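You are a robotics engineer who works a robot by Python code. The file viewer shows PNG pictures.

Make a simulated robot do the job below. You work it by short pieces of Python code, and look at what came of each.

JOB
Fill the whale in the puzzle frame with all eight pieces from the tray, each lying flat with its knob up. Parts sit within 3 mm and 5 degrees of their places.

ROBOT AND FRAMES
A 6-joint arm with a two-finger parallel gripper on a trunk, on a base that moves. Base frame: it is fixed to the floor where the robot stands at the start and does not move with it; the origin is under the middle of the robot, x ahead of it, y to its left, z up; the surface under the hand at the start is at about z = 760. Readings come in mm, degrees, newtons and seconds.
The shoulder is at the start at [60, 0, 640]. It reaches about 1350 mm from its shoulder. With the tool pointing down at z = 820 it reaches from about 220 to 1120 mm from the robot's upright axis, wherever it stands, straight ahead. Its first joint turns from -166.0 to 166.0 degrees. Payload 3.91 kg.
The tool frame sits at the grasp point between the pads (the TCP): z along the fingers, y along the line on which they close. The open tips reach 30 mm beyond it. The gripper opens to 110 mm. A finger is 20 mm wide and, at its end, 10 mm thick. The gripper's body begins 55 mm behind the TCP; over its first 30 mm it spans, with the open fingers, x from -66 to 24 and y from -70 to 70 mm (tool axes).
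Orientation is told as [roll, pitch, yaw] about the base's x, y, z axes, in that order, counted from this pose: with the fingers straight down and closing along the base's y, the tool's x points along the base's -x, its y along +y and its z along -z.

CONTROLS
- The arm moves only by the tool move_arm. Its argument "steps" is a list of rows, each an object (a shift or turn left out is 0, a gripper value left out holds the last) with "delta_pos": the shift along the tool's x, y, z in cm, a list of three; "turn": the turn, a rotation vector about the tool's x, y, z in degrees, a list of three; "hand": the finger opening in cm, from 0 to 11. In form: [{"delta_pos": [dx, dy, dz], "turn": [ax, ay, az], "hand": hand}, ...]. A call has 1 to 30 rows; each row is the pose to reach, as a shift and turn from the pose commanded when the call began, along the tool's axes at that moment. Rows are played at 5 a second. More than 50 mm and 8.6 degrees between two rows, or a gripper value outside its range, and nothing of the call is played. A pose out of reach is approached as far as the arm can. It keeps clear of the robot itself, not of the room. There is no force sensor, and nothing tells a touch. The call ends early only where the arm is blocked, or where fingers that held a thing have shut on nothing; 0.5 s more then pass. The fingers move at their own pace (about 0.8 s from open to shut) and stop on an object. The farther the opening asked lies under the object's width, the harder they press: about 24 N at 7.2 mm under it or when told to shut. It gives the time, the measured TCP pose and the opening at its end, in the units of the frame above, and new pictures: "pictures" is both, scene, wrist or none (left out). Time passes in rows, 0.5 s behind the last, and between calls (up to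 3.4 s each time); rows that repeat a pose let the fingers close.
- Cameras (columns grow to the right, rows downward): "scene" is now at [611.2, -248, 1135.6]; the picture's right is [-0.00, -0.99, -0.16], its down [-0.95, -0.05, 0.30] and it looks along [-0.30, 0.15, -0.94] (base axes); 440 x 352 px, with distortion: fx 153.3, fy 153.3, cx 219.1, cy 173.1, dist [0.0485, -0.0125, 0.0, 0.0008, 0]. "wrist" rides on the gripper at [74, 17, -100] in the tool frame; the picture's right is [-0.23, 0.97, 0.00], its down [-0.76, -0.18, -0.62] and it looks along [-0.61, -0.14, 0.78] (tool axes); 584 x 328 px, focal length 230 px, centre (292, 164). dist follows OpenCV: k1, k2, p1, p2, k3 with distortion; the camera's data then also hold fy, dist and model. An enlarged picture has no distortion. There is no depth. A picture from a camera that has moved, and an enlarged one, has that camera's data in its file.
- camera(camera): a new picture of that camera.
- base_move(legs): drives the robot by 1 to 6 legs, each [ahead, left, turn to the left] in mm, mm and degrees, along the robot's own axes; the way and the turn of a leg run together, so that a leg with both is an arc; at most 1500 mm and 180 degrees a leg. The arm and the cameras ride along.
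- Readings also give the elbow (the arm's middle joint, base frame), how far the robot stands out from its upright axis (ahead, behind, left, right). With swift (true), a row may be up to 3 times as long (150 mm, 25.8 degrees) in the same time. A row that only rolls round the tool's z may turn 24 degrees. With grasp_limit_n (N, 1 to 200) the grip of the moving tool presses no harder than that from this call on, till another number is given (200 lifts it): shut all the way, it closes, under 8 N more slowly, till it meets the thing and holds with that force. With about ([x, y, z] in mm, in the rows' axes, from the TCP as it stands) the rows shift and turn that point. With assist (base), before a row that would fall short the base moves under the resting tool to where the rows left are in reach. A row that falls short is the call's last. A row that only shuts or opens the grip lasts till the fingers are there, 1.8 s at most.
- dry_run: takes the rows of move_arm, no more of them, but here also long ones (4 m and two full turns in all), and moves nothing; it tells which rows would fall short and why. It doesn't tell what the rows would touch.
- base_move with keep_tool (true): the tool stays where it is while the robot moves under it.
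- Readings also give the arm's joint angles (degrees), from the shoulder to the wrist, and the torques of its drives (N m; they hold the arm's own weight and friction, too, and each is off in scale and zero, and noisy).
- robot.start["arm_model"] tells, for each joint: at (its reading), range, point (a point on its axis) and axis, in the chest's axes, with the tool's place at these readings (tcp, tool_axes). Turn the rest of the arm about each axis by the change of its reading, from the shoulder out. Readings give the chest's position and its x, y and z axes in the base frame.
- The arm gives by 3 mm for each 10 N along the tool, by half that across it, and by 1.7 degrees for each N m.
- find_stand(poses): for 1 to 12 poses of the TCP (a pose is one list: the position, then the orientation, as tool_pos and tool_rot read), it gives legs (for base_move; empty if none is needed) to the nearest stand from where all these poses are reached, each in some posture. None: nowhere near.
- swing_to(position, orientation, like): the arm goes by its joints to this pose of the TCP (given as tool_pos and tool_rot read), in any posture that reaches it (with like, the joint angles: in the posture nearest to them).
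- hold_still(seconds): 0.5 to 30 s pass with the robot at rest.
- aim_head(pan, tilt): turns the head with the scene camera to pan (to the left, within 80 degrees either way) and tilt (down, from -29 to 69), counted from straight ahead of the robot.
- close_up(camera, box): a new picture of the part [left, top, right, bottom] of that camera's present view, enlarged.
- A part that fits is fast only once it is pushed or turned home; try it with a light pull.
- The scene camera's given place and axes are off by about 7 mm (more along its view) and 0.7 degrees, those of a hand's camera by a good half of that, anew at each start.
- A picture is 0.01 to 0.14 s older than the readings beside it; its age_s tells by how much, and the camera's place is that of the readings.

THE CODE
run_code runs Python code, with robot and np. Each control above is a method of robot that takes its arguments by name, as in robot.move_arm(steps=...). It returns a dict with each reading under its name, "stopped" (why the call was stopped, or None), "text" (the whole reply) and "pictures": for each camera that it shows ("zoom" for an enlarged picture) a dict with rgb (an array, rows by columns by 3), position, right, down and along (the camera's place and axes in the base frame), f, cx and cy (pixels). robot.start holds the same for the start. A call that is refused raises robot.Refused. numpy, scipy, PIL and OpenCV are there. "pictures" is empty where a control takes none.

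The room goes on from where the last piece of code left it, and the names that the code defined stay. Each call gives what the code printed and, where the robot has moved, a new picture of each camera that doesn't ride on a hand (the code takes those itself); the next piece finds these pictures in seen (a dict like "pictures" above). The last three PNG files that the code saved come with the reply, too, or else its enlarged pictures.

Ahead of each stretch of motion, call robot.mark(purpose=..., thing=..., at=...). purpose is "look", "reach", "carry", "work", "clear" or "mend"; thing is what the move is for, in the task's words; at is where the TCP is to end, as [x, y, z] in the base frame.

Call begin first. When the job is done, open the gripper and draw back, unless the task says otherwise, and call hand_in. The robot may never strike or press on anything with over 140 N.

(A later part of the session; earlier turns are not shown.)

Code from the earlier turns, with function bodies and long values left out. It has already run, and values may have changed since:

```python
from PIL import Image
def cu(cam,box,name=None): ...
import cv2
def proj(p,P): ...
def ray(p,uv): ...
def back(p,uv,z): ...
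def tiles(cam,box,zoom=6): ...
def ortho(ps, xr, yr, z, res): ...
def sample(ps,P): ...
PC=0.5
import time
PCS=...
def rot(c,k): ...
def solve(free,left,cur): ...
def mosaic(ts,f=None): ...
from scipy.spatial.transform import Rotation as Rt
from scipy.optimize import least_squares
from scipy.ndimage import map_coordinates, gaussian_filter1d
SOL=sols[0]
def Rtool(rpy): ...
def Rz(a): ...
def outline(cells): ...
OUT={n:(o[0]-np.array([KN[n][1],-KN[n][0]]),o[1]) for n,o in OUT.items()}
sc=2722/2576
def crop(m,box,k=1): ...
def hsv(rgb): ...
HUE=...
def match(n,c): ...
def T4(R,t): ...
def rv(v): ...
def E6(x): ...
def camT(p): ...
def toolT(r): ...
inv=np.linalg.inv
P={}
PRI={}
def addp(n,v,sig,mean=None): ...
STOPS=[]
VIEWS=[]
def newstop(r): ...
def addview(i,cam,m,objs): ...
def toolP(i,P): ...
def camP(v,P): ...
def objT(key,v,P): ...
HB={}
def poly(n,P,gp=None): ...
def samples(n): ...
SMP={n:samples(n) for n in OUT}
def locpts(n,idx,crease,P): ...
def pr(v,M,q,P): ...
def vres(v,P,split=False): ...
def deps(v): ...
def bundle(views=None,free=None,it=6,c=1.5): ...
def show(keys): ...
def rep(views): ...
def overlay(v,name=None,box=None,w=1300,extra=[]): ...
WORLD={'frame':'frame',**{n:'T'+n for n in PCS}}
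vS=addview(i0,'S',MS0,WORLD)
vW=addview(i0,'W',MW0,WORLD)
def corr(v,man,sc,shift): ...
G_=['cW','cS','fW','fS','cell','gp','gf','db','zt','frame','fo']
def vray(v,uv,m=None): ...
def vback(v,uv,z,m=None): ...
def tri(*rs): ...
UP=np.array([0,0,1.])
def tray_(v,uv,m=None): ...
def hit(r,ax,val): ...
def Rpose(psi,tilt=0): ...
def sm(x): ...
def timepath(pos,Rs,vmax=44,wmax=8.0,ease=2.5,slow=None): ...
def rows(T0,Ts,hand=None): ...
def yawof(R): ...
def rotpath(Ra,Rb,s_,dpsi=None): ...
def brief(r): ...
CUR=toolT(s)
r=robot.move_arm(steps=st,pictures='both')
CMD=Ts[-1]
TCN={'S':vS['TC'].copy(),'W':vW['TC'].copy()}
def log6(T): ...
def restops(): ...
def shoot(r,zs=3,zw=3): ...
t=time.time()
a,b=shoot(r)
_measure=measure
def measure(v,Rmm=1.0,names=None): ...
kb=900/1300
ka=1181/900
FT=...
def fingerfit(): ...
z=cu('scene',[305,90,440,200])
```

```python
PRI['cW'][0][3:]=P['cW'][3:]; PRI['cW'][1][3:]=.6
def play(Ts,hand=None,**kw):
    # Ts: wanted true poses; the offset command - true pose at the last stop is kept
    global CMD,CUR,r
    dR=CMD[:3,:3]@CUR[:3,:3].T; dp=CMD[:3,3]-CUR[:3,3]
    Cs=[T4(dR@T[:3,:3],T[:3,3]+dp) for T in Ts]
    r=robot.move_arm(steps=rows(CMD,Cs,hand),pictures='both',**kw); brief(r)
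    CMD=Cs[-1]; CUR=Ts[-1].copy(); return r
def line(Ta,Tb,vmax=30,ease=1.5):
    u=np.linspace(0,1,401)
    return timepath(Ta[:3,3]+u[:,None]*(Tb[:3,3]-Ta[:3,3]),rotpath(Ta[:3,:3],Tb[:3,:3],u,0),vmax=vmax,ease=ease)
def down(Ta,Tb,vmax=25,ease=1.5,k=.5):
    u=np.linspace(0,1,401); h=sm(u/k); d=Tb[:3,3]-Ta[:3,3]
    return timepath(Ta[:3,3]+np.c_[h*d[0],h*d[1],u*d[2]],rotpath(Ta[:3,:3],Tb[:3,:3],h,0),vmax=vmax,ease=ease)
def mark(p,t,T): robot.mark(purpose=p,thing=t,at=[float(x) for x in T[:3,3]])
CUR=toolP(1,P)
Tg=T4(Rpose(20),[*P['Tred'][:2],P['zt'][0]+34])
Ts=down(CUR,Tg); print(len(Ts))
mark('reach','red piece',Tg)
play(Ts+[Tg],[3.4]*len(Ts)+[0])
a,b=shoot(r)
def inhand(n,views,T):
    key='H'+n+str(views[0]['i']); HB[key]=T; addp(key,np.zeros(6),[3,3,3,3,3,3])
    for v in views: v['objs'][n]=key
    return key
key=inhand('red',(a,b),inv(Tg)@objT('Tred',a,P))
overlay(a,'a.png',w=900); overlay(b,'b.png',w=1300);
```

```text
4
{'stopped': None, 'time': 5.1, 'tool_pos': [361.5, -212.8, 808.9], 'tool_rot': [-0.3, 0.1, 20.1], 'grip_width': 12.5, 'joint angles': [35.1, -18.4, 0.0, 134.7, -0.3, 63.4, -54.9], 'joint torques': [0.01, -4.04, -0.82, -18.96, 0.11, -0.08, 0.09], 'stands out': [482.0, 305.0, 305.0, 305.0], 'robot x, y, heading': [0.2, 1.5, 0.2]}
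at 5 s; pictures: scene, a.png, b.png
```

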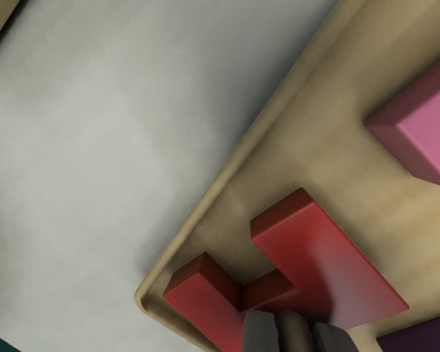

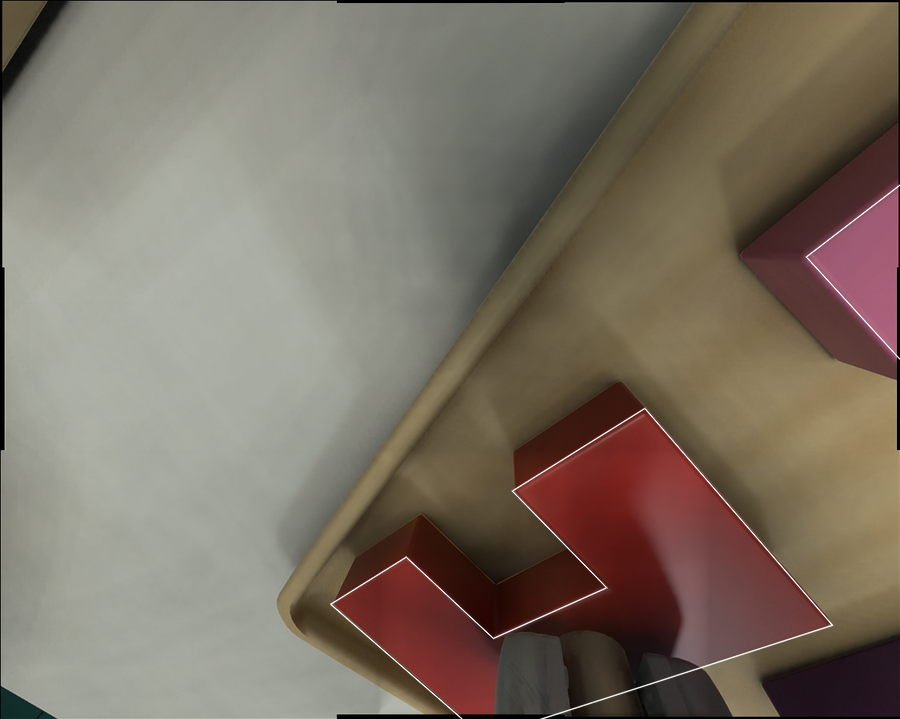

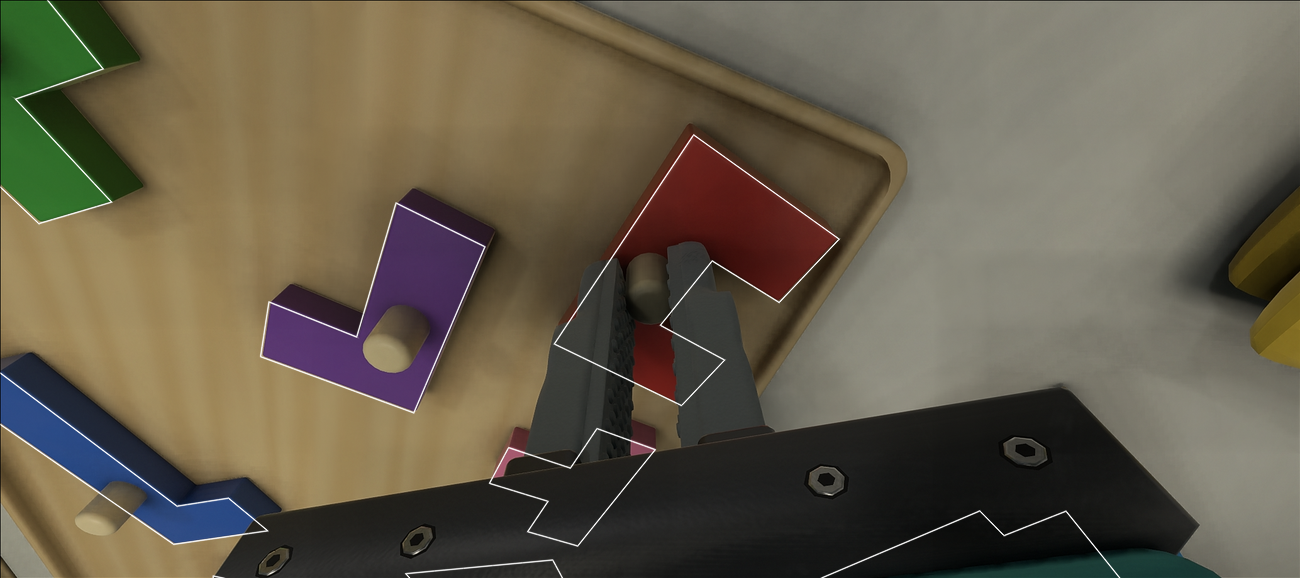

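```python
from matplotlib.path import Path as MPath
```

```text
Traceback (most recent call last):
  File "code17", line 2, in <module>
    from matplotlib.path import Path as MPath
ModuleNotFoundError: No module named 'matplotlib'
at 5 s; pictures: none, as the robot has not moved
```

```python
for n in PCS:
    G,N,K=samples(n); SMP[n]=(np.r_[G,G],np.r_[N,N],np.r_[K,K+2])
addp('db',[.8,.5,12],[.3,.5,1])   # bevel radius, crease angle, thickness
def locpts(n,idx,sv,P):
    G,N,K=[a[idx] for a in SMP[n]]
    if n=='frame':
        q=np.where(K[:,None]==0,G*P['cell'][0]+N*P['gf'][0],G*P['fo']/[5.5,4]); return np.c_[q,np.zeros(len(q))]
    r_,ga,th=P['db']; an=np.where((K==0)&(sv>0),ga,-np.arctan(sv))
    q=G*P['cell'][0]-N*(P['gp'][0]+r_-r_*np.cos(an))[:,None]
    return np.c_[q,np.where(K==0,-r_,-th+r_)+r_*np.sin(an)]
def inpoly(pg,q):
    a=pg[None]; b=np.roll(pg,-1,0)[None]; x=q[:,0:1]; y=q[:,1:2]
    return (((a[...,1]>y)!=(b[...,1]>y))&(x<a[...,0]+(y-a[...,1])*(b[...,0]-a[...,0])/(b[...,1]-a[...,1]+1e-12))).sum(1)%2==1
def hidden(v,Qw,me):
    c=camP(v,P)[:3,3]; hid=np.zeros(len(Qw),bool)
    for n,key in v['objs'].items():
        Oi=inv(objT(key,v,P)); q=Qw@Oi[:3,:3].T+Oi[:3,3]; cl=Oi[:3,:3]@c+Oi[:3,3]
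        def at(z): t=(z-q[:,2])/(cl[2]-q[:,2]); return q+t[:,None]*(cl-q),(z-q[:,2]>1.0)
        if n=='frame':
            if me!='frame':
                p_,ok=at(0.); hid|=(q[:,2]<.3)&(np.abs(p_[:,:2])<P['fo']).all(1)&~inpoly(OUT[n][0]*P['cell'][0]-OUT[n][1]*.5,p_)
            continue
        pg=poly(n,P,gp=(1.0 if n==me else -.5))
        for z in (0.,-4.,-8.,-11.):
            p_,ok=at(z); hid|=ok&inpoly(pg,p_)
        for z in (3.,7.,11.,15.,18.):
            p_,ok=at(z); hid|=ok&(np.hypot(p_[:,0],p_[:,1])<8)
    return hid
def _measure(v,Rmm=1.0,names=None):
    m=v['m']; H,W=m['rgb'].shape[:2]; C=camP(v,P)
    for n,key in v['objs'].items():
        if names and n not in names: continue
        G,N,K=SMP[n]; idx=np.arange(len(G)); O_=objT(key,v,P); M=inv(C)@O_
        cl=(inv(O_)@C)[:3,3]; q=locpts(n,idx,np.zeros(len(G)),P)
        No=N*np.where((K==0)&(n=='frame'),-1,1)[:,None]
        view=(cl-q); sv=(view[:,:2]*No).sum(1)/np.abs(view[:,2])
        q=locpts(n,idx,sv,P); hid=hidden(v,q@O_[:3,:3].T+O_[:3,3],n)
        uv,z=pr(v,M,q,P); t=pr(v,M,q+np.c_[-No[:,1],No[:,0],0*z]*.1,P)[0]-uv; t/=np.linalg.norm(t,axis=1)[:,None]
        d=(pr(v,M,q+np.c_[No,0*z]*.1,P)[0]-uv)*10; nn=np.c_[t[:,1],-t[:,0]]; s_=(nn*d).sum(1); nn*=np.sign(s_)[:,None]; s_=np.abs(s_)
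        res=[]
        for j in idx:
            if hid[j] or z[j]<15 or not(4<uv[j,0]<W-4 and 4<uv[j,1]<H-4) or s_[j]<.7: continue
            if n!='frame' and -.02<sv[j]<.15: continue
            bot=K[j]==2
            if bot and (sv[j]<.15 or Rmm>1.2 or key[0]=='P'): continue
            pxmm=m['f']/z[j]; e=int(round(max(3,.55*pxmm))) if n!='frame' else 3
            R=int(max(3,Rmm*pxmm*(.6 if bot else 1))); o=np.arange(-R-e-3,R+e+4)
            pts=uv[j]-PC+o[None,:,None]*nn[j]+np.arange(-3,4)[:,None,None]*t[j]
            pf=cv2.remap(m['rgb'],pts[...,0].astype(np.float32),pts[...,1].astype(np.float32),cv2.INTER_LINEAR).astype(float)
            ok=pf.sum(2).min(0)>6; pf=pf.mean(0)
            g=np.linalg.norm(gaussian_filter1d(pf,1.0,axis=0,order=1),axis=1); mk=match(n,pf)
            best=None; cr=n!='frame' and not bot and sv[j]>0
            for k in np.where((g[1:-1]>=g[:-2])&(g[1:-1]>g[2:])&(g[1:-1]>3.5))[0]+1:
                if abs(o[k])>R or not ok[k-e-2:k+e+3].all(): continue
                if bot:
                    if pf[k+3].sum()<1.15*pf[k-3].sum(): continue
                elif not mk[k-e]: continue
                elif not cr:
                    if mk[k+3] and pf[k+3].max()>.7*pf[k-e].max(): continue
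                elif pf[k+e].max()>.88*pf[k-e].max(): continue
                sc_=g[k]/(1+(o[k]/(.6*R))**2)
                if best is None or sc_>best[0]: best=(sc_,o[k]+.5*(g[k-1]-g[k+1])/(g[k-1]-2*g[k]+g[k+1]))
            if best: res.append((j,sv[j],*(uv[j]+best[1]*nn[j]),*nn[j],np.hypot(.6,(.03 if n=='frame' else .18 if cr else .12 if bot else .05)*pxmm)))
        if len(res)>=4: v['obs'][n]=np.array(res)
        else: v['obs'].pop(n,None)
P['zt']+=.3; P['gp'][:]=.35
for R_ in (1,.7):
    for v in VIEWS: measure(v,R_)
    bundle()
rep(VIEWS); show(G_+['p0','p1','p2',key]); print(fingerfit())
```

```text
0 S {'frame': (304, 0.2), 'yellow': (30, 0.33), 'orange': (66, 0.42), 'green': (61, 0.3), 'teal': (55, 0.28), 'pink': (49, 1.06), 'blue': (103, 0.54), 'purple': (87, 0.34), 'red': (76, 0.14)}
0 W {'frame': (199, 0.13), 'yellow': (80, 0.4), 'orange': (71, 0.2), 'teal': (48, 0.38), 'pink': (10, 2.51), 'blue': (76, 0.37)}
1 S {'frame': (7, 0.28), 'pink': (39, 0.41), 'purple': (41, 0.27), 'red': (79, 0.33), 'green': (9, 0.38)}
1 W {'green': (36, 0.24), 'pink': (20, 0.61), 'blue': (103, 0.4), 'purple': (54, 0.26), 'red': (71, 0.38)}
2 S {'pink': (9, 2.11), 'red': (58, 1.1)}
2 W {'green': (26, 0.22), 'blue': (70, 0.47), 'purple': (54, 0.27), 'red': (38, 0.72), 'pink': (4, 1.11)}
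cW [-0.39  0.25  0.18  0.12  1.39 -1.34] +- [0.06 0.1  0.11 0.55 0.58 0.58]
cS [-0.19  0.1  -0.06 -1.51 -2.71 17.88] +- [0.06 0.06 0.13 0.7  0.63 0.62]
fW [-0.     0.001  0.001] +- [0.001 0.    0.001]
fS [ 0.001  0.    -0.002] +- [0.001 0.    0.001]
cell [26.02] +- [0.04]
gp [0.43] +- [0.02]
gf [0.3] +- [0.01]
db [ 0.87  0.77 11.87] +- [0.13 0.04 0.12]
zt [775.52] +- [0.7]
frame [ 568.416   -1.163 -128.389  779.773] +- [1.001 0.911 0.135 0.699]
fo [143.136 104.048] +- [0.196 0.146]
p0 [-0.01 -0.02 -0.04 -0.06 -0.02  0.06] +- [0.05 0.05 0.05 0.26 0.29 0.28]
p1 [-0.01  0.    0.01  0.09  0.38 -0.16] +- [0.05 0.05 0.05 0.2  0.21 0.2 ]
p2 [ 0.02  0.01  0.02 -0.04 -0.35  0.1 ] +- [0.05 0.05 0.05 0.2  0.21 0.23]
Hred2 [-0.07 -0.06 -0.24  0.66 -0.12  0.19] +- [0.1  0.13 0.16 0.57 0.62 0.63]
(array([-0.046, -0.421, 29.756,  9.648,  0.974]), np.float64(0.27069025874295227))
at 5 s; pictures: none, as the robot has not moved
```

```python
def edgeres(v,n):
    o=v['obs'][n]; idx=o[:,0].astype(int); G,N,K=[x[idx] for x in SMP[n]]
    M=inv(camP(v,P))@objT(v['objs'][n],v,P); q=locpts(n,idx,o[:,1],P); uv,z=pr(v,M,q,P)
    s_=((pr(v,M,q+np.c_[N,0*z]*.1,P)[0]-uv)*10*o[:,4:6]).sum(1)
    e=-((uv-o[:,2:4])*o[:,4:6]).sum(1)/s_; D={}
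    for j in range(len(e)): D.setdefault((int(N[j,0]),int(N[j,1]),round(float(G[j]@N[j]),1),'bot' if K[j]==2 else 'cr' if o[j,1]>0 else 'sil'),[]).append(e[j])
    print(v['i'],v['cam'],n,'; '.join(f"{k[0]},{k[1]}@{k[2]} {k[3]} {np.median(x):.2f}({len(x)})" for k,x in D.items()))
for v in VIEWS:
    if 'pink' in v['obs']: edgeres(v,'pink')
for v in VIEWS[2:]: edgeres(v,'red')
overlay(a,'a.png',box=(400,150,1181,944),w=1100);
```

```text
0 S pink 0,-1@1.5 sil -0.24(6); 1,0@0.5 sil -0.12(12); 0,-1@0.5 sil -0.22(6); 1,0@1.5 sil -0.18(6); 0,1@0.5 cr 0.03(6); 0,1@1.5 cr 0.02(6); 0,1@0.5 bot 0.37(4); 0,1@1.5 bot 0.31(3)
0 W pink 0,1@1.5 sil -0.22(6); -1,0@0.5 sil -0.35(4)
1 S pink 0,-1@1.5 cr -0.02(6); 1,0@0.5 sil -0.01(6); 0,-1@0.5 cr 0.17(4); -1,0@0.5 cr 0.01(12); 0,-1@1.5 bot -0.07(6); 0,-1@0.5 bot 0.00(5)
1 W pink 0,-1@1.5 cr 0.15(6); -1,0@0.5 sil -0.09(8); 0,-1@1.5 bot -0.07(6)
2 S pink 0,-1@1.5 cr -0.14(4); -1,0@0.5 cr -0.24(2); 0,-1@1.5 bot 0.23(3)
2 W pink 1,0@1.5 cr 0.12(1); 0,-1@1.5 bot -0.07(1); 1,0@1.5 bot -0.49(2)
1 S red 0,-1@1.5 sil -0.00(12); 1,0@0.5 sil 0.02(6); 0,1@1.5 sil 0.02(12); -1,0@1.5 cr 0.05(7); 0,-1@-0.5 sil 0.01(6); -1,0@0.5 cr 0.22(6); 0,1@-0.5 cr -0.13(6); -1,0@1.5 bot 0.05(12); -1,0@0.5 bot -0.04(6); 0,1@-0.5 bot -0.05(6)
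1 W red 0,-1@1.5 cr -0.05(12); 1,0@0.5 cr -0.27(11); 0,1@1.5 sil 0.00(8); -1,0@1.5 sil 0.03(11); 0,-1@-0.5 cr 0.11(5); -1,0@0.5 sil -0.01(4); 0,1@-0.5 sil -0.07(1); 1,0@0.5 bot 0.05(15); 0,-1@-0.5 bot 0.03(4)
2 S red 0,-1@1.5 sil -0.01(10); -1,0@1.5 cr 0.30(12); 0,-1@-0.5 sil -0.03(6); -1,0@0.5 cr 0.65(3); 0,1@-0.5 cr -0.21(4); -1,0@1.5 bot -0.03(12); -1,0@0.5 bot -0.12(5); 0,1@-0.5 bot -0.14(6)
2 W red 0,-1@1.5 cr 0.22(12); 1,0@0.5 cr 0.42(6); 0,1@1.5 sil 0.28(1); 0,1@-0.5 sil 0.06(4); -1,0@1.5 sil 0.07(6); 0,-1@1.5 bot -0.02(1); 1,0@0.5 bot 0.03(8)
at 5 s; pictures: a.png
```

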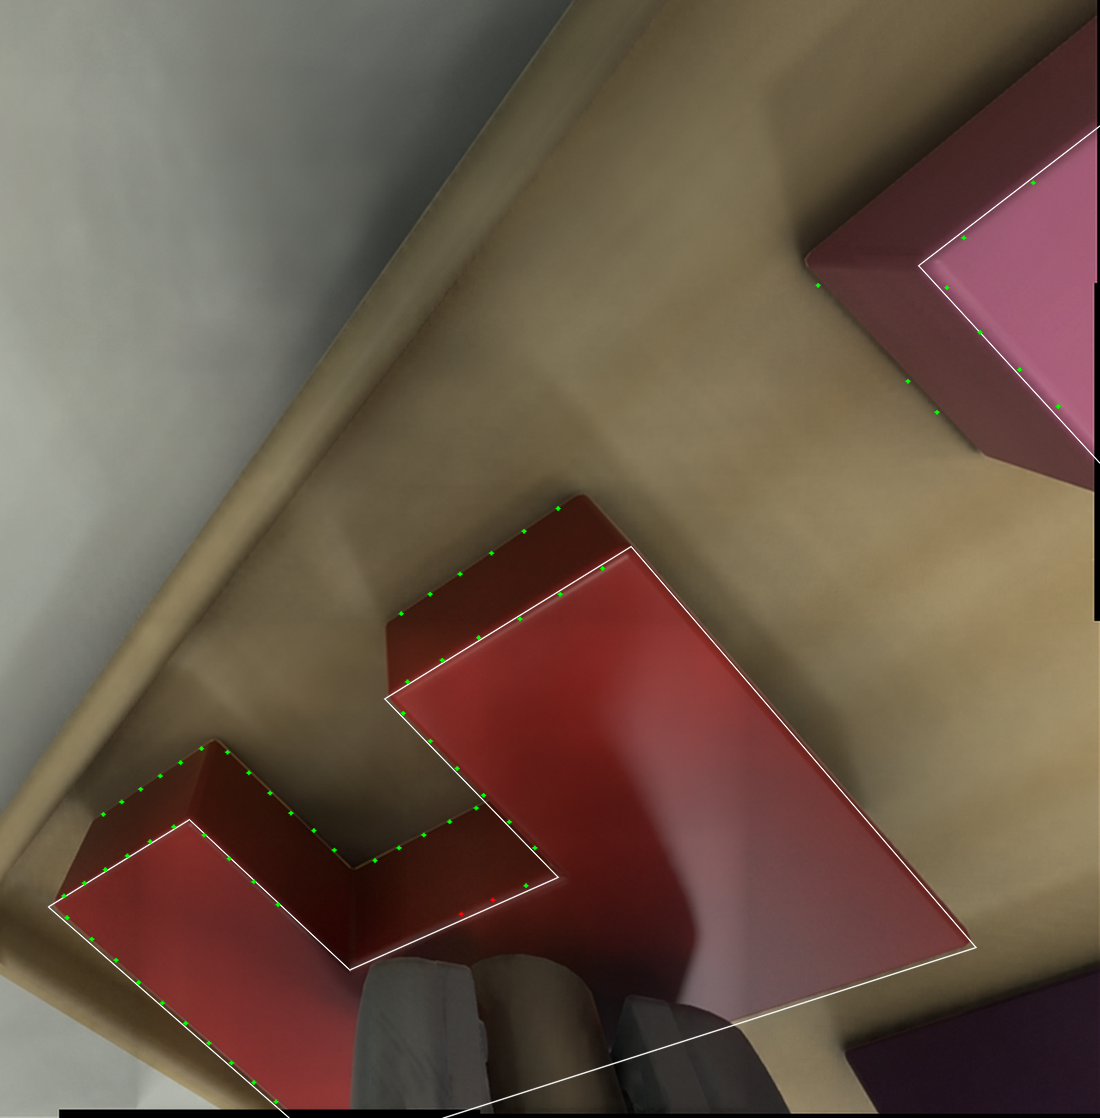

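```python
HUE['red']=(0,20,.15); HUE['pink']=(343,20,.15); HUE['purple']=(272,30,.15); HUE['green']=(117,28,.2); HUE['teal']=(168,20,.15); HUE['blue']=(225,16,.2)
def arch(Ta,Tb,h0=35,h1=25,ztop=None,dpsi=None,vend=18):
    A=Ta[:3,3];B=Tb[:3,3]; ztop=ztop or max(A[2]+h0,B[2]+h1)+28
    d=np.r_[(B-A)[:2],0]; Lh=np.linalg.norm(d); d/=Lh; c=min(70,Lh/2); u=np.linspace(0,1,200)[1:,None]
    A1=A+UP*h0;A2=np.r_[A[:2],ztop];A3=A2+d*c;B2=np.r_[B[:2],ztop];B3=B2-d*c;B1=B+UP*h1
    bz=lambda p,q,r_:(1-u)**2*p+2*u*(1-u)*q+u**2*r_
    pos=np.vstack([A[None],A+u*(A1-A),bz(A1,A2,A3),A3+u*(B3-A3),bz(B3,B2,B1),B1+u*(B-B1)])
    sl=np.r_[0,np.cumsum(np.linalg.norm(np.diff(pos,axis=0),axis=1))]
    x=np.clip((sl-h0*.9)/(sl[-1]-h0*.9-h1),0,1); w=np.clip(np.minimum(x,1-x)/.04,0,1)*np.r_[0,np.diff(sl)]; x=np.cumsum(w)/w.sum()
    slow=vend+np.minimum(sl+10,sl[-1]-sl)*.45
    return timepath(pos,rotpath(Ta[:3,:3],Tb[:3,:3],x,dpsi),slow=slow,ease=1.5,wmax=8.4,vmax=46)
HP=np.array([(-118,y,z) for y in(-40,40) for z in(-15,-220)]+[(-70,y,z) for y in(-62,62) for z in(-55,-220)]+[(24,y,-55) for y in(-61,61)]+[(100,y,z) for y in(-8,45) for z in(-80,-135)],float)
def walls(Ts):
    Q=np.concatenate([HP@T[:3,:3].T+T[:3,3] for T in Ts]); c=np.array([836.,196])
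    return 'far wall %.0f, left wall %.0f, lowest %.0f'%(((c-Q[:,:2])@[.970,-.243]).min(),((c-Q[:,:2])@[.243,.970]).min(),Q[:,2].min())
def frameT(): x=P['frame']; return T4(Rz(x[2]),x[[0,1,3]])
FLIP={}
def slot(n):
    k,(r_,c),_=SOL[n]; return np.array([(c-4)*P['cell'][0],(2.5-r_)*P['cell'][0],90*k+FLIP.get(n,0)])
def goal(n,ztop=3.,off=(0,0,0)):
    x=slot(n)+off; return frameT()@T4(Rz(x[2]),[x[0],x[1],ztop])
def held(key): return HB[key]@E6(P[key])
for v in VIEWS: measure(v,.7)
bundle(); show([key,'gp','db']); CUR=toolP(2,P)
Th=goal('red',17)@inv(held(key))
Ts=arch(CUR,Th,h1=8); print(len(Ts),walls(Ts),Th[:3,3],yawof(Th))
print(robot.dry_run(steps=rows(CUR,Ts))['text'])
mark('carry','red piece',goal('red')@inv(held(key)))
play(Ts)
a,b=shoot(r); key=inhand('red',(a,b),held(key))
overlay(a,'a.png',w=900); overlay(b,'b.png',w=1300);
```

```text
Hred2 [-0.02 -0.11 -0.15  0.62  0.    0.27] +- [0.08 0.1  0.16 0.57 0.62 0.62]
gp [0.42] +- [0.02]
db [ 0.9   0.79 11.89] +- [0.13 0.04 0.12]
16 far wall 60, left wall 92, lowest 832 [647.937  35.475 830.565] -81.92001202206143
every row is in reach
{'stopped': None, 'time': 9.0, 'tool_pos': [647.5, 36.7, 829.2], 'tool_rot': [0.1, 0.2, -82.0], 'grip_width': 12.5, 'joint angles': [-3.4, 2.5, 0.0, 112.9, 0.3, 64.3, 85.3], 'joint torques': [-0.06, -25.63, -0.64, -19.02, -0.09, -0.07, 0.09], 'stands out': [709.0, 305.0, 305.0, 305.0], 'robot x, y, heading': [0.2, 1.5, 0.2]}
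at 9 s; pictures: scene, a.png, b.png
```

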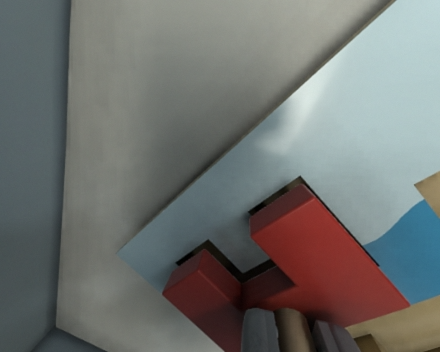

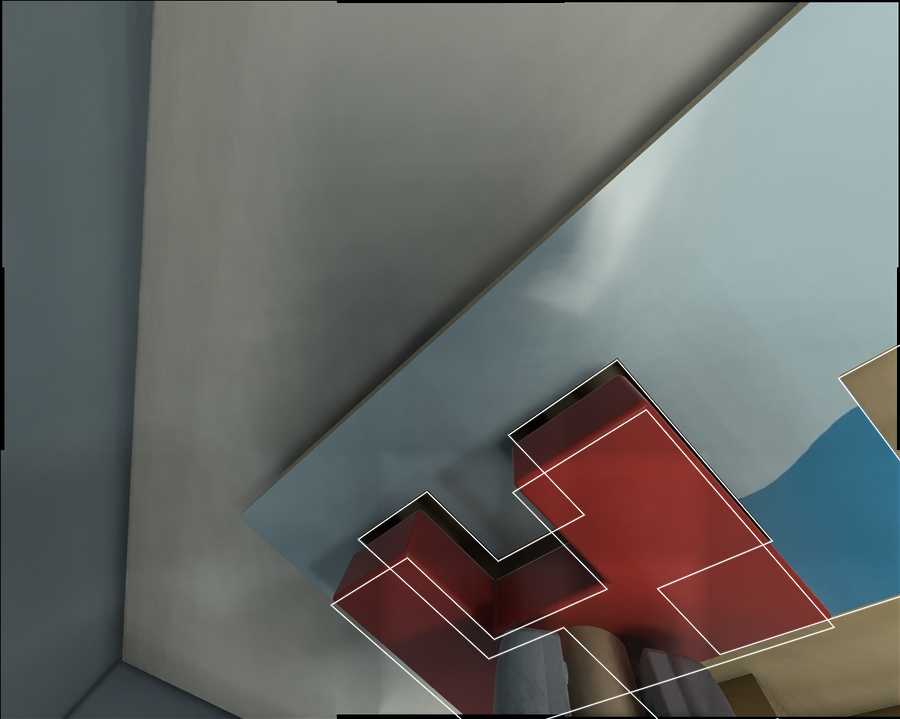

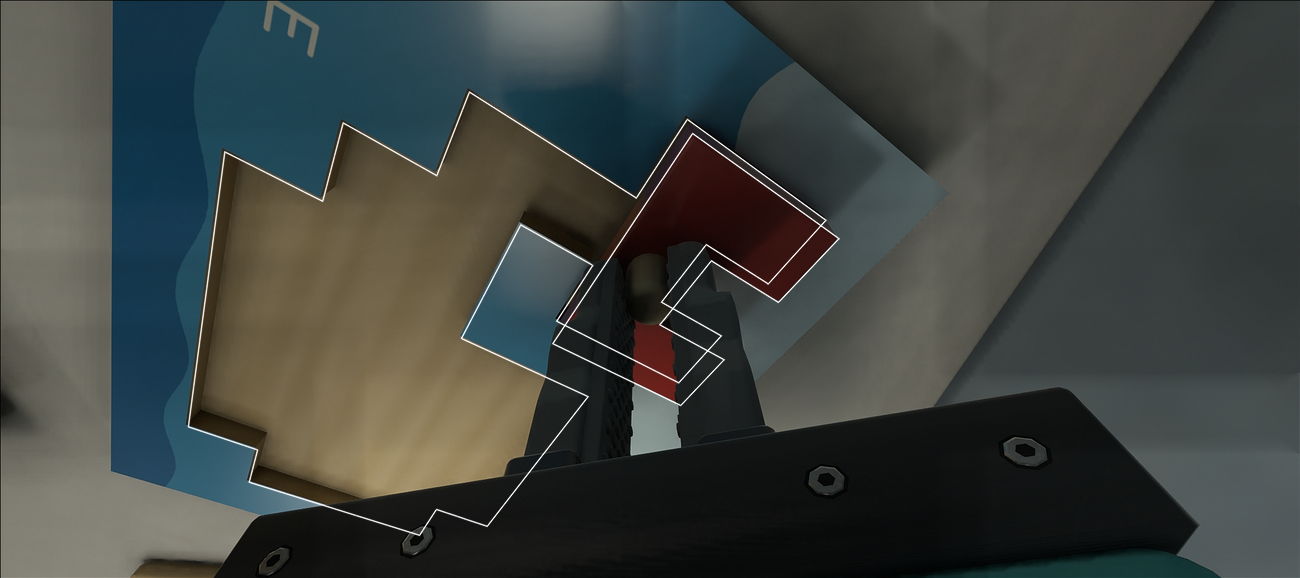

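```python
addp('hp',np.zeros(3),25)
def camP(v,P):
    C=toolP(v['i'],P)@v['TC']@E6(P['c'+v['cam']])
    if v['cam']=='S':
        k=f"h{v['i']}"
        if k not in P: addp(k,np.zeros(6),[.35,.35,.12,.05,.05,.05])
        E=E6(P[k]); E[:3,3]+=P['hp']-E[:3,:3]@P['hp']; C=C@E
    return C
def deps(v): return ['c'+v['cam'],'f'+v['cam'],f"p{v['i']}",'cell','gp','gf','db','zt','zp','frame','fo']+([f"h{v['i']}",'hp'] if v['cam']=='S' else [])+[k for n,k in v['objs'].items() if k!='frame' and n in v['obs']]
def match(n,c):
    h=hsv(c)
    if n=='frame': return (c[...,2]-c[...,0]>2)&(h[...,0]>135)&(h[...,0]<222)&(h[...,2]>.1)
    a,b,sm_=HUE[n]
    return (np.abs((h[...,0]-a+180)%360-180)<b)&(h[...,1]>sm_)&(h[...,2]>.07)
for v in VIEWS: camP(v,P)
def local(vs): return [f"p{vs[0]['i']}",f"h{vs[0]['i']}"]+[k for k in vs[0]['objs'].values() if k[0] in 'HPX']
def fitstop(vs,Rs=(2,1,.6),full=True):
    for R_ in Rs:
        for v in vs: measure(v,R_)
        bundle(list(vs),local(vs),c=1.5*max(1,R_)**2)
    if full:
        bundle(it=3)
        for v in vs: measure(v,.6)
        bundle(it=3)
    rep(vs)
def err(n,v):
    F=objT(v['objs']['frame'],v,P); x=slot(n)
    D=inv(F)@objT(v['objs'][n],v,P); D[:3,:3]=D[:3,:3]@Rz(-x[2]); D[:2,3]-=x[:2]; e=log6(D)
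    print(n,'in frame axes: du %.2f dv %.2f top z %.2f | tilt %.2f %.2f yaw %.2f'%(*e[3:],*e[:3])); return e
fitstop((a,b)); err('red',a)
show(G_+['hp',key]+[f'{c}{i}' for c in 'ph' for i in range(4)])
for v in (a,b): edgeres(v,'red'); edgeres(v,'frame')
overlay(a,'a.png',box=(280,300,1181,944),w=1100); overlay(b,'b.png',box=(700,100,1550,750),w=1100);
for i,S_ in enumerate(STOPS[1:],1): print(i,toolP(i,P)[:3,3]-S_['cmd'][:3,3],Rt.from_matrix(toolP(i,P)[:3,:3]@S_['cmd'][:3,:3].T).as_rotvec(degrees=True),S_['r']['head pan, tilt'])
```

```text
3 S {'frame': (45, 0.31), 'red': (40, 0.4)}
3 W {'frame': (145, 0.1), 'red': (17, 0.55)}
red in frame axes: du -0.48 dv 0.39 top z 16.26 | tilt -0.71 0.38 yaw 0.29
cW [-0.31  0.3   0.13  0.43  1.58 -1.19] +- [0.06 0.06 0.07 0.42 0.44 0.5 ]
cS [-0.22  0.12 -0.14 -1.85 -2.73 18.1 ] +- [0.18 0.18 0.1  0.34 0.35 0.62]
fW [-0.001  0.001  0.   ] +- [0.001 0.    0.001]
fS [-0.     0.001 -0.002] +- [0.001 0.001 0.001]
cell [26.05] +- [0.03]
gp [0.43] +- [0.02]
gf [0.31] +- [0.01]
db [ 0.88  0.77 11.91] +- [0.13 0.04 0.12]
zt [775.31] +- [0.64]
frame [ 568.489   -0.607 -128.345  779.482] +- [0.361 0.313 0.078 0.642]
fo [143.293 104.162] +- [0.154 0.111]
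hp [-23.28  81.03 -43.16] +- [23.82 13.45 21.17]
Hred3 [-0.07 -0.52  0.32 -0.79  0.19  0.05] +- [0.09 0.12 0.14 0.32 0.31 0.6 ]
p0 [-0.   -0.03 -0.04 -0.19  0.04  0.04] +- [0.04 0.05 0.04 0.25 0.24 0.26]
p1 [ 0.02  0.03  0.04  0.1   0.41 -0.09] +- [0.04 0.04 0.04 0.2  0.2  0.17]
p2 [ 0.03  0.01  0.04  0.05 -0.32  0.12] +- [0.04 0.05 0.04 0.21 0.2  0.2 ]
p3 [-0.04 -0.01 -0.03 -0.06 -0.03 -0.06] +- [0.04 0.05 0.04 0.29 0.29 0.19]
h0 [-0.   -0.01  0.02  0.   -0.    0.  ] +- [0.17 0.17 0.07 0.05 0.05 0.05]
h1 [ 0.05  0.   -0.04 -0.02 -0.03 -0.02] +- [0.17 0.17 0.06 0.05 0.05 0.05]
h2 [ 0.19  0.01 -0.14 -0.01  0.   -0.01] +- [0.18 0.17 0.09 0.05 0.05 0.05]
h3 [-0.31  0.    0.16  0.03  0.03  0.03] +- [0.18 0.17 0.07 0.05 0.05 0.05]
3 S red 0,-1@1.5 sil 0.03(10); 1,0@0.5 sil 0.01(4); -1,0@1.5 cr 0.03(10); 0,-1@-0.5 sil 0.01(6); -1,0@0.5 cr 0.39(3); 0,1@-0.5 cr 0.37(6); -1,0@1.5 bot -0.11(1)
3 S frame 0,1@2.0 sil -0.00(4); -1,0@0.5 sil 0.01(4); 0,1@0.0 sil -0.26(3); 1,0@-1.5 cr 0.06(2); 0,1@3.0 sil 0.00(11); 1,0@-3.5 sil 0.01(6); 0,1@4.0 cr 0.01(12); -1,0@5.5 sil 0.01(3)
3 W red 0,-1@1.5 cr -0.18(1); 1,0@0.5 cr 0.57(4); 0,1@1.5 sil 0.15(2); 0,1@-0.5 sil -0.03(4); -1,0@1.5 sil 0.01(6)
3 W frame 0,-1@-1.0 sil 0.03(6); -1,0@3.5 sil 0.02(12); 0,-1@1.0 cr -0.00(6); -1,0@2.5 sil -0.00(6); 0,-1@2.0 cr 0.00(12); -1,0@1.5 sil -0.01(6); 0,-1@3.0 cr 0.00(30); 1,0@3.5 cr -0.00(6); 1,0@4.5 cr 0.02(3); -1,0@0.5 sil 0.00(7); 0,1@0.0 cr -0.00(12); 1,0@-2.5 cr 0.00(5); -1,0@4.5 sil -0.01(2); 0,-1@4.0 sil -0.01(16); 1,0@5.5 sil -0.01(3); 0,1@4.0 sil 0.00(7); -1,0@5.5 sil -0.00(6)
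1 [-1.188 -1.226  0.341] [ 0.009  0.011 -0.022] [9.1, 17.6]
2 [-1.009 -0.445  1.037] [-0.323 -0.009 -0.002] [9.1, 17.6]
3 [-0.711  0.947 -0.057] [ 0.042 -0.037  0.035] [9.1, 17.6]
at 9 s; pictures: a.png, b.png
```

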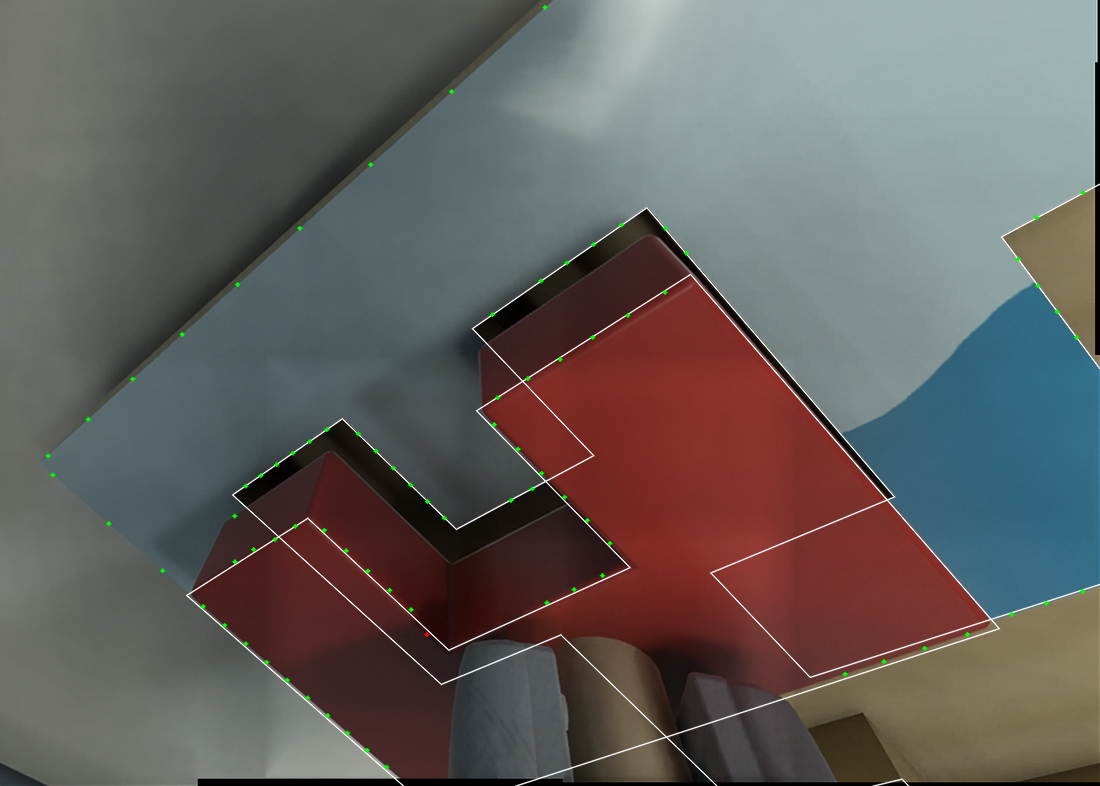

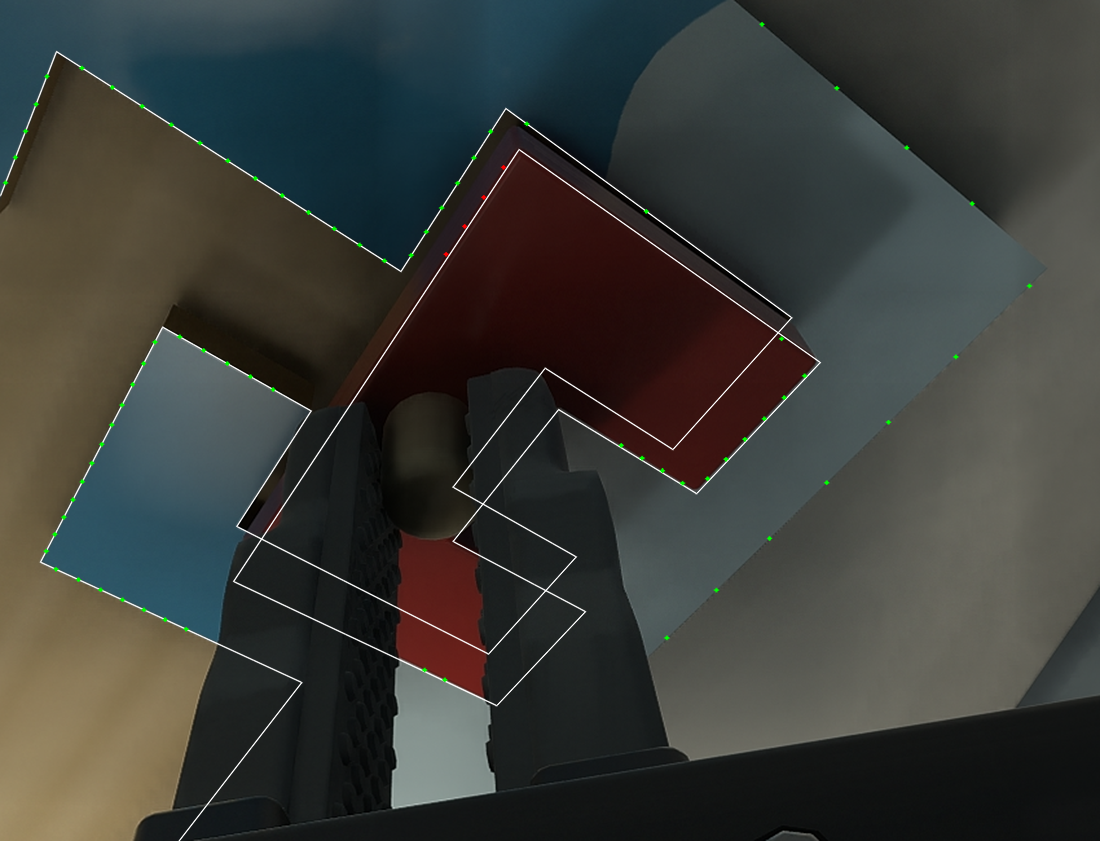

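```python
def _measure(v,Rmm=1.0,names=None):
    m=v['m']; H,W=m['rgb'].shape[:2]; C=camP(v,P)
    for n,key in v['objs'].items():
        if names and n not in names: continue
        G,N,K=SMP[n]; idx=np.arange(len(G)); O_=objT(key,v,P); M=inv(C)@O_
        cl=(inv(O_)@C)[:3,3]; q=locpts(n,idx,np.zeros(len(G)),P)
        No=N*np.where((K==0)&(n=='frame'),-1,1)[:,None]
        view=(cl-q); sv=(view[:,:2]*No).sum(1)/np.abs(view[:,2])
        q=locpts(n,idx,sv,P); hid=hidden(v,q@O_[:3,:3].T+O_[:3,3],n)
        uv,z=pr(v,M,q,P); t=pr(v,M,q+np.c_[-No[:,1],No[:,0],0*z]*.1,P)[0]-uv; t/=np.linalg.norm(t,axis=1)[:,None]
        d=(pr(v,M,q+np.c_[No,0*z]*.1,P)[0]-uv)*10; nn=np.c_[t[:,1],-t[:,0]]; s_=(nn*d).sum(1); nn*=np.sign(s_)[:,None]; s_=np.abs(s_)
        res=[]
        for j in idx:
            if hid[j] or z[j]<15 or not(4<uv[j,0]<W-4 and 4<uv[j,1]<H-4) or s_[j]<.7: continue
            bot=K[j]==2; cr=n!='frame' and not bot and sv[j]>0
            if cr and sv[j]<.15: continue
            if bot and (sv[j]<=0 or (Rmm>1.2 and sv[j]>.1) or key[0]=='P'): continue
            pxmm=m['f']/z[j]; e=int(round(max(3,.55*pxmm))) if n!='frame' else 3
            R=int(max(3,Rmm*pxmm)); o=np.arange(-R-e-3,R+e+4)
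            pts=uv[j]-PC+o[None,:,None]*nn[j]+np.arange(-5,6)[:,None,None]*t[j]*min(1,pxmm/4)
            pf=cv2.remap(m['rgb'],pts[...,0].astype(np.float32),pts[...,1].astype(np.float32),cv2.INTER_LINEAR).astype(float)
            ok=pf.sum(2).min(0)>0; pf=pf.mean(0)
            g=np.linalg.norm(gaussian_filter1d(pf,1.0,axis=0,order=1),axis=1); mk=match(n,pf)
            best=None; thr=np.clip(pf.mean()*.04,1.3,3.5)
            for k in np.where((g[1:-1]>=g[:-2])&(g[1:-1]>g[2:])&(g[1:-1]>thr))[0]+1:
                if abs(o[k])>R or not ok[k-e-2:k+e+3].all(): continue
                if bot: pass
                elif not mk[k-e]: continue
                elif not cr:
                    if mk[k+3] and pf[k+3].max()>.7*pf[k-e].max(): continue
                elif pf[k+e].max()>.88*pf[k-e].max(): continue
                sc_=g[k]/(1+(o[k]/(.6*R))**2)
                if best is None or sc_>best[0]: best=(sc_,o[k]+.5*(g[k-1]-g[k+1])/(g[k-1]-2*g[k]+g[k+1]))
            if best: res.append((j,sv[j],*(uv[j]+best[1]*nn[j]),*nn[j],np.hypot(.5,(.02 if n=='frame' else .4 if cr else .1 if bot else .06)*pxmm)))
        if len(res)>=4: v['obs'][n]=np.array(res)
        else: v['obs'].pop(n,None)
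P[key][:]=0
for v in VIEWS[:-2]: measure(v,.6)
fitstop((a,b),(1,.6)); err('red',a); print(log6(inv(held('Hred2'))@held(key)))
for v in (a,b): v['objs']['red']='Hred2'
key='Hred2'
fitstop((a,b),(.6,)); err('red',a)
for v in VIEWS[4:]: edgeres(v,'red')
show(G_+['hp',key]+[f'{c}{i}' for c in 'h' for i in range(4)])
```

```text
3 S {'frame': (46, 0.29), 'red': (73, 0.83)}
3 W {'frame': (145, 0.14), 'red': (43, 0.87)}
red in frame axes: du -0.55 dv 0.28 top z 16.11 | tilt -0.44 0.32 yaw 0.12
[-0.147 -0.459 -0.054 -0.227  0.146 -0.031]
3 S {'frame': (46, 0.35), 'red': (72, 1.24)}
3 W {'frame': (144, 0.17), 'red': (40, 0.27)}
red in frame axes: du -0.59 dv 0.18 top z 16.05 | tilt -0.20 0.22 yaw 0.11
2 S red 0,-1@1.5 sil -0.08(9); 1,0@0.5 sil -0.03(4); 0,1@1.5 sil 0.02(12); -1,0@1.5 cr 0.26(12); 0,-1@-0.5 sil 0.04(6); -1,0@0.5 cr 0.69(3); 0,1@-0.5 cr -0.26(6); -1,0@1.5 bot -0.04(12); -1,0@0.5 bot -0.05(5); 0,1@-0.5 bot -0.22(6)
2 W red 0,-1@1.5 cr 0.03(12); 1,0@0.5 cr 0.06(6); 0,1@1.5 sil 0.01(2); 0,1@-0.5 sil -0.07(4); -1,0@1.5 sil -0.03(6); 0,-1@1.5 bot 0.09(12); 1,0@0.5 bot 0.11(10)
3 S red 0,-1@1.5 sil 0.09(10); 1,0@0.5 sil 0.04(4); 0,1@1.5 sil 0.11(12); -1,0@1.5 cr -0.02(8); 0,-1@-0.5 sil 0.02(6); -1,0@0.5 cr 0.56(3); 0,1@-0.5 cr 0.39(6); -1,0@1.5 bot 0.12(12); -1,0@0.5 bot 0.19(5); 0,1@-0.5 bot 0.15(6)
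3 W red 0,-1@1.5 cr 0.26(3); 1,0@0.5 cr 0.36(5); 0,1@1.5 sil 0.09(2); 0,1@-0.5 sil 0.01(4); -1,0@1.5 sil 0.05(6); 0,-1@1.5 bot 0.02(10); 1,0@0.5 bot -0.00(10)
cW [-0.25  0.27  0.15  0.5   1.65 -1.12] +- [0.05 0.06 0.07 0.41 0.45 0.5 ]
cS [-0.13  0.14 -0.09 -2.02 -2.52 18.01] +- [0.18 0.18 0.1  0.39 0.39 0.65]
fW [-0.002  0.001 -0.001] +- [0.001 0.    0.001]
fS [-0.001  0.001 -0.002] +- [0.001 0.    0.001]
cell [26.05] +- [0.03]
gp [0.4] +- [0.01]
gf [0.3] +- [0.01]
db [ 0.9   0.79 11.91] +- [0.1  0.04 0.1 ]
zt [775.42] +- [0.65]
frame [ 568.563   -0.526 -128.365  779.701] +- [0.359 0.311 0.078 0.649]
fo [143.267 104.162] +- [0.15  0.109]
hp [-20.38  94.34 -77.71] +- [24.33  9.55 18.51]
Hred2 [ 0.06 -0.12 -0.03 -0.01 -0.03  0.29] +- [0.06 0.09 0.09 0.32 0.3  0.61]
h0 [-0.07 -0.02 -0.    0.   -0.    0.01] +- [0.17 0.17 0.06 0.05 0.05 0.05]
h1 [ 0.06  0.01 -0.06 -0.01 -0.03 -0.03] +- [0.17 0.17 0.06 0.05 0.05 0.04]
h2 [ 0.23 -0.   -0.02 -0.02 -0.01 -0.02] +- [0.17 0.17 0.07 0.05 0.05 0.05]
h3 [-0.27  0.03  0.08  0.02  0.05  0.05] +- [0.17 0.17 0.06 0.05 0.05 0.05]
at 9 s; pictures: none, as the robot has not moved
```

```python
def quick(r,n=None,key=None,full=False):
    global a,b,CUR
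    a,b=shoot(r); camP(a,P)
    if n:
        key=inhand(n,(a,b),held(key)); PRI[key][1][:]=[.6,.6,.6,.3,.3,.3]
    fitstop((a,b),full=full); CUR=toolP(a['i'],P); S_=STOPS[-1]
    print('true-cmd',CUR[:3,3]-S_['cmd'][:3,3],Rt.from_matrix(CUR[:3,:3]@S_['cmd'][:3,:3].T).as_rotvec(degrees=True),'p',P[f"p{a['i']}"])
    if n: print('slip',P[key]); err(n,a)
    return key
def aim(n,key,z,off=(0,0,0),level=False):
    # tool pose that puts the held piece's underside over its place; only yaw is corrected unless level
    Gt=goal(n,z,off); H_=held(key)
    if level: return Gt@inv(H_)
    now=CUR@H_; w=Rt.from_matrix(Gt[:3,:3]@now[:3,:3].T).as_rotvec(degrees=True)
    R=Rz(w[2])@CUR[:3,:3]; q=np.array([0,0,-9,1.])
    return T4(R,(Gt@q)[:3]-R@(H_@q)[:3])
CUR=toolP(3,P)
T1=aim('red',key,13.0)
Ts=down(CUR,T1,vmax=3,ease=1); print(len(Ts))
play(Ts)
key=quick(r,'red',key)
```

```text
3
{'stopped': None, 'time': 10.0, 'tool_pos': [648.3, 34.6, 826.6], 'tool_rot': [0.1, 0.2, -81.9], 'grip_width': 12.5, 'joint angles': [-3.4, 2.6, 0.0, 113.2, 0.3, 64.0, 85.2], 'joint torques': [-0.51, -25.38, -0.48, -18.78, 0.0, -0.17, 0.07], 'stands out': [708.0, 305.0, 305.0, 305.0], 'robot x, y, heading': [0.2, 1.5, 0.2]}
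4 S {'frame': (50, 0.27), 'red': (72, 0.8)}
4 W {'frame': (143, 0.14), 'red': (41, 0.84)}
true-cmd [-0.533  1.051 -0.129] [ 0.01  -0.02   0.173] p [-0.042 -0.003 -0.035  0.785 -0.199  0.143]
slip [-0.025 -0.151  0.014 -0.118  0.063 -0.012]
red in frame axes: du -0.08 dv 0.24 top z 12.88 | tilt -0.35 0.21 yaw 0.16
at 10 s; pictures: scene, 211_zoom.png, 212_zoom.png, 213_zoom.png
```

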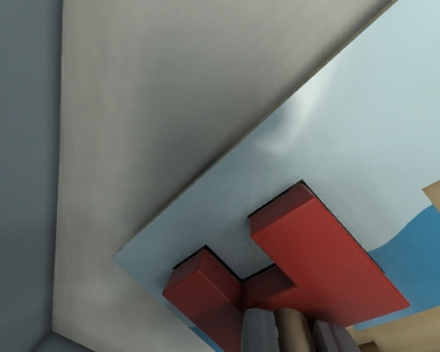

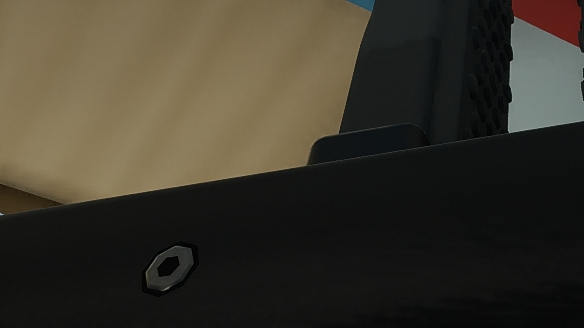

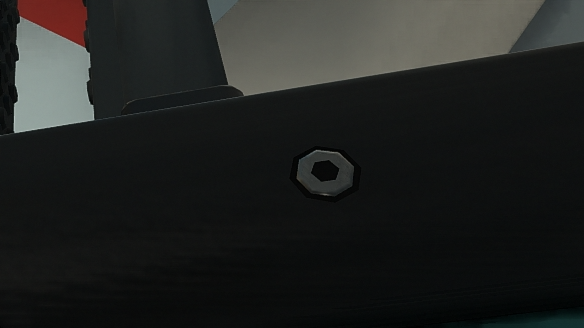

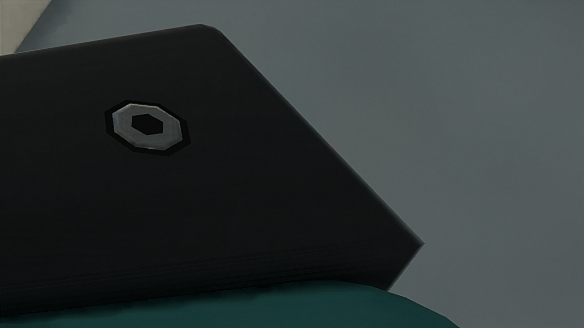

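```python
def pic():
    Image.fromarray(r['pictures']['wrist']['rgb']).save('w.png')
T1=aim('red',key,3.1)
Ts=down(CUR,T1,vmax=5,ease=1,k=.15); print(len(Ts))
play(Ts)
key=quick(r,'red',key); pic()
```

```text
3
{'stopped': None, 'time': 10.9, 'tool_pos': [648.2, 36.3, 816.8], 'tool_rot': [0.1, 0.2, -81.9], 'grip_width': 12.5, 'joint angles': [-3.4, 2.9, 0.0, 113.9, 0.3, 63.0, 85.2], 'joint torques': [-0.62, -25.85, -0.62, -18.88, -0.09, -0.15, 0.11], 'stands out': [708.0, 305.0, 305.0, 305.0], 'robot x, y, heading': [0.2, 1.5, 0.2]}
5 S {'frame': (42, 0.6), 'red': (51, 0.63)}
5 W {'frame': (153, 0.16), 'red': (32, 0.62)}
true-cmd [-0.53   0.928  0.187] [ 0.025 -0.023  0.339] p [-0.024  0.02  -0.049  0.502 -0.463 -0.023]
slip [ 0.003  0.194 -0.017  0.077 -0.057  0.042]
red in frame axes: du 0.06 dv 0.05 top z 3.46 | tilt -0.16 0.22 yaw 0.15
at 11 s; pictures: scene, w.png
```

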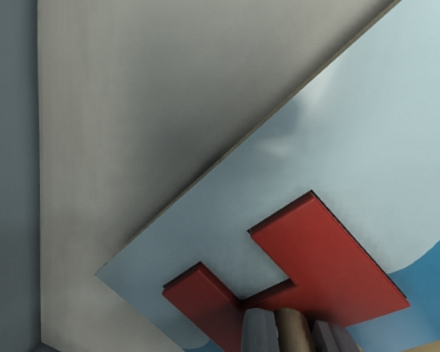

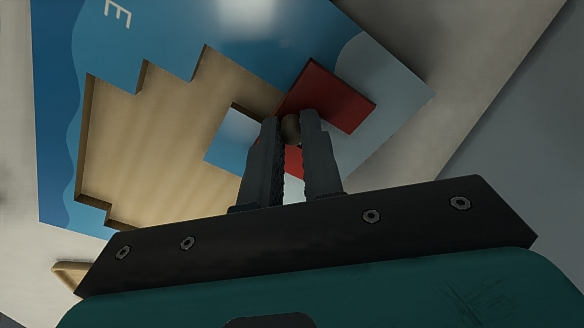

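```python
addp('zp',3.1,.5)
def release(n,key,w=3.0,up=24):
    global CUR
    e=log6(inv(frameT())@CUR@held(key)); x=slot(n)
    T1=CUR.copy(); T1[2,3]+=up
    mark('clear',n+' piece',T1)
    Ts=[CUR.copy()]+line(CUR,T1,vmax=24,ease=1)
    play(Ts,w)
    WORLD[n]='P'+n; addp('P'+n,[e[3],e[4],x[2]],[2,2,2])
    quick(r,full=True); placed(); pic()
def placed():
    for n,k in WORLD.items():
        if k[0]=='P': print(n,np.round(P[k]-slot(n),2),end='; ')
    print('zp',P['zp'])
release('red',key)
```

```text
{'stopped': None, 'time': 12.4, 'tool_pos': [648.6, 35.4, 839.8], 'tool_rot': [0.0, 0.2, -82.4], 'grip_width': 29.5, 'joint angles': [-3.4, 2.1, 0.0, 112.2, 0.3, 65.5, 85.7], 'joint torques': [-0.48, -25.78, -0.51, -19.41, 0.0, -0.01, 0.09], 'stands out': [707.0, 305.0, 305.0, 305.0], 'robot x, y, heading': [0.2, 1.5, 0.2]}
6 S {'frame': (83, 0.2), 'red': (61, 0.44)}
6 W {'frame': (160, 0.14), 'red': (35, 0.68)}
true-cmd [ 0.021  0.348 -0.546] [-0.025  0.032 -0.176] p [-0.032 -0.024 -0.034  0.292 -0.507 -0.011]
red [0.19 0.01 0.06]; zp [2.93]
at 12 s; pictures: scene, w.png
```

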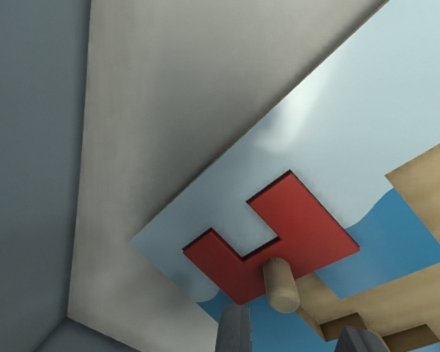

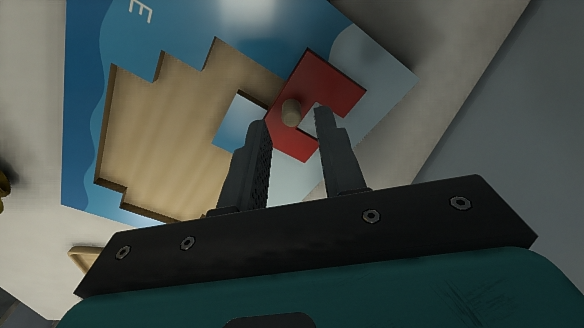

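```python
def offs(): return CUR[:3,3]-CMD[:3,3]
def pick(n,psi,tilt=0,dpsi=None,w=3.0,go=True):
    global key,CUR
    R=Rpose(psi,tilt); tip=np.r_[P['T'+n][:2],P['zt'][0]+4]
    Tg=T4(R,tip-R[:,2]*30); Tc=Tg.copy(); Tc[:3,3]+=offs()-[-1.1,-1.0,.5]
    Ts=arch(CUR,Tc,h0=1,h1=28,dpsi=dpsi); print(len(Ts),walls(Ts),robot.dry_run(steps=rows(CUR,Ts))['text'])
    if not go: return
    mark('reach',n+' piece',Tg)
    play(Ts+[Tc],[w]*len(Ts)+[0])
    grabbed(n,Tg)
def grabbed(n,Tg):
    global key,a,b,CUR
    a,b=shoot(r); camP(a,P); key=inhand(n,(a,b),inv(Tg)@objT('T'+n,a,P)); PRI[key][1][:]=[.7,.7,3,2,2,1.5]
    fitstop((a,b),full=False); CUR=toolP(a['i'],P); print('true-cmd',offs(),'in hand',P[key]); overlay(b,'w.png',w=800)
pick('purple',-82)
```

```text
13 far wall 60, left wall 93, lowest 823 every row is in reach
{'stopped': None, 'time': 15.9, 'tool_pos': [388.8, -287.3, 808.7], 'tool_rot': [0.0, 0.2, -81.9], 'grip_width': 0.0, 'joint angles': [41.3, -11.3, 0.0, 129.1, 0.3, 62.1, 40.5], 'joint torques': [-0.62, -10.89, -0.66, -19.05, -0.02, -0.14, 0.1], 'stands out': [459.0, 305.0, 305.0, 407.0], 'robot x, y, heading': [0.2, 1.5, 0.2]}
7 S {'teal': (27, 2.34), 'pink': (56, 1.17), 'blue': (8, 0.15)}
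7 W {'orange': (24, 0.26), 'green': (36, 0.36), 'teal': (62, 0.71), 'pink': (40, 0.63)}
true-cmd [-0.949 -0.325 -0.113] in hand [0. 0. 0. 0. 0. 0.]
at 16 s; pictures: scene, w.png
```

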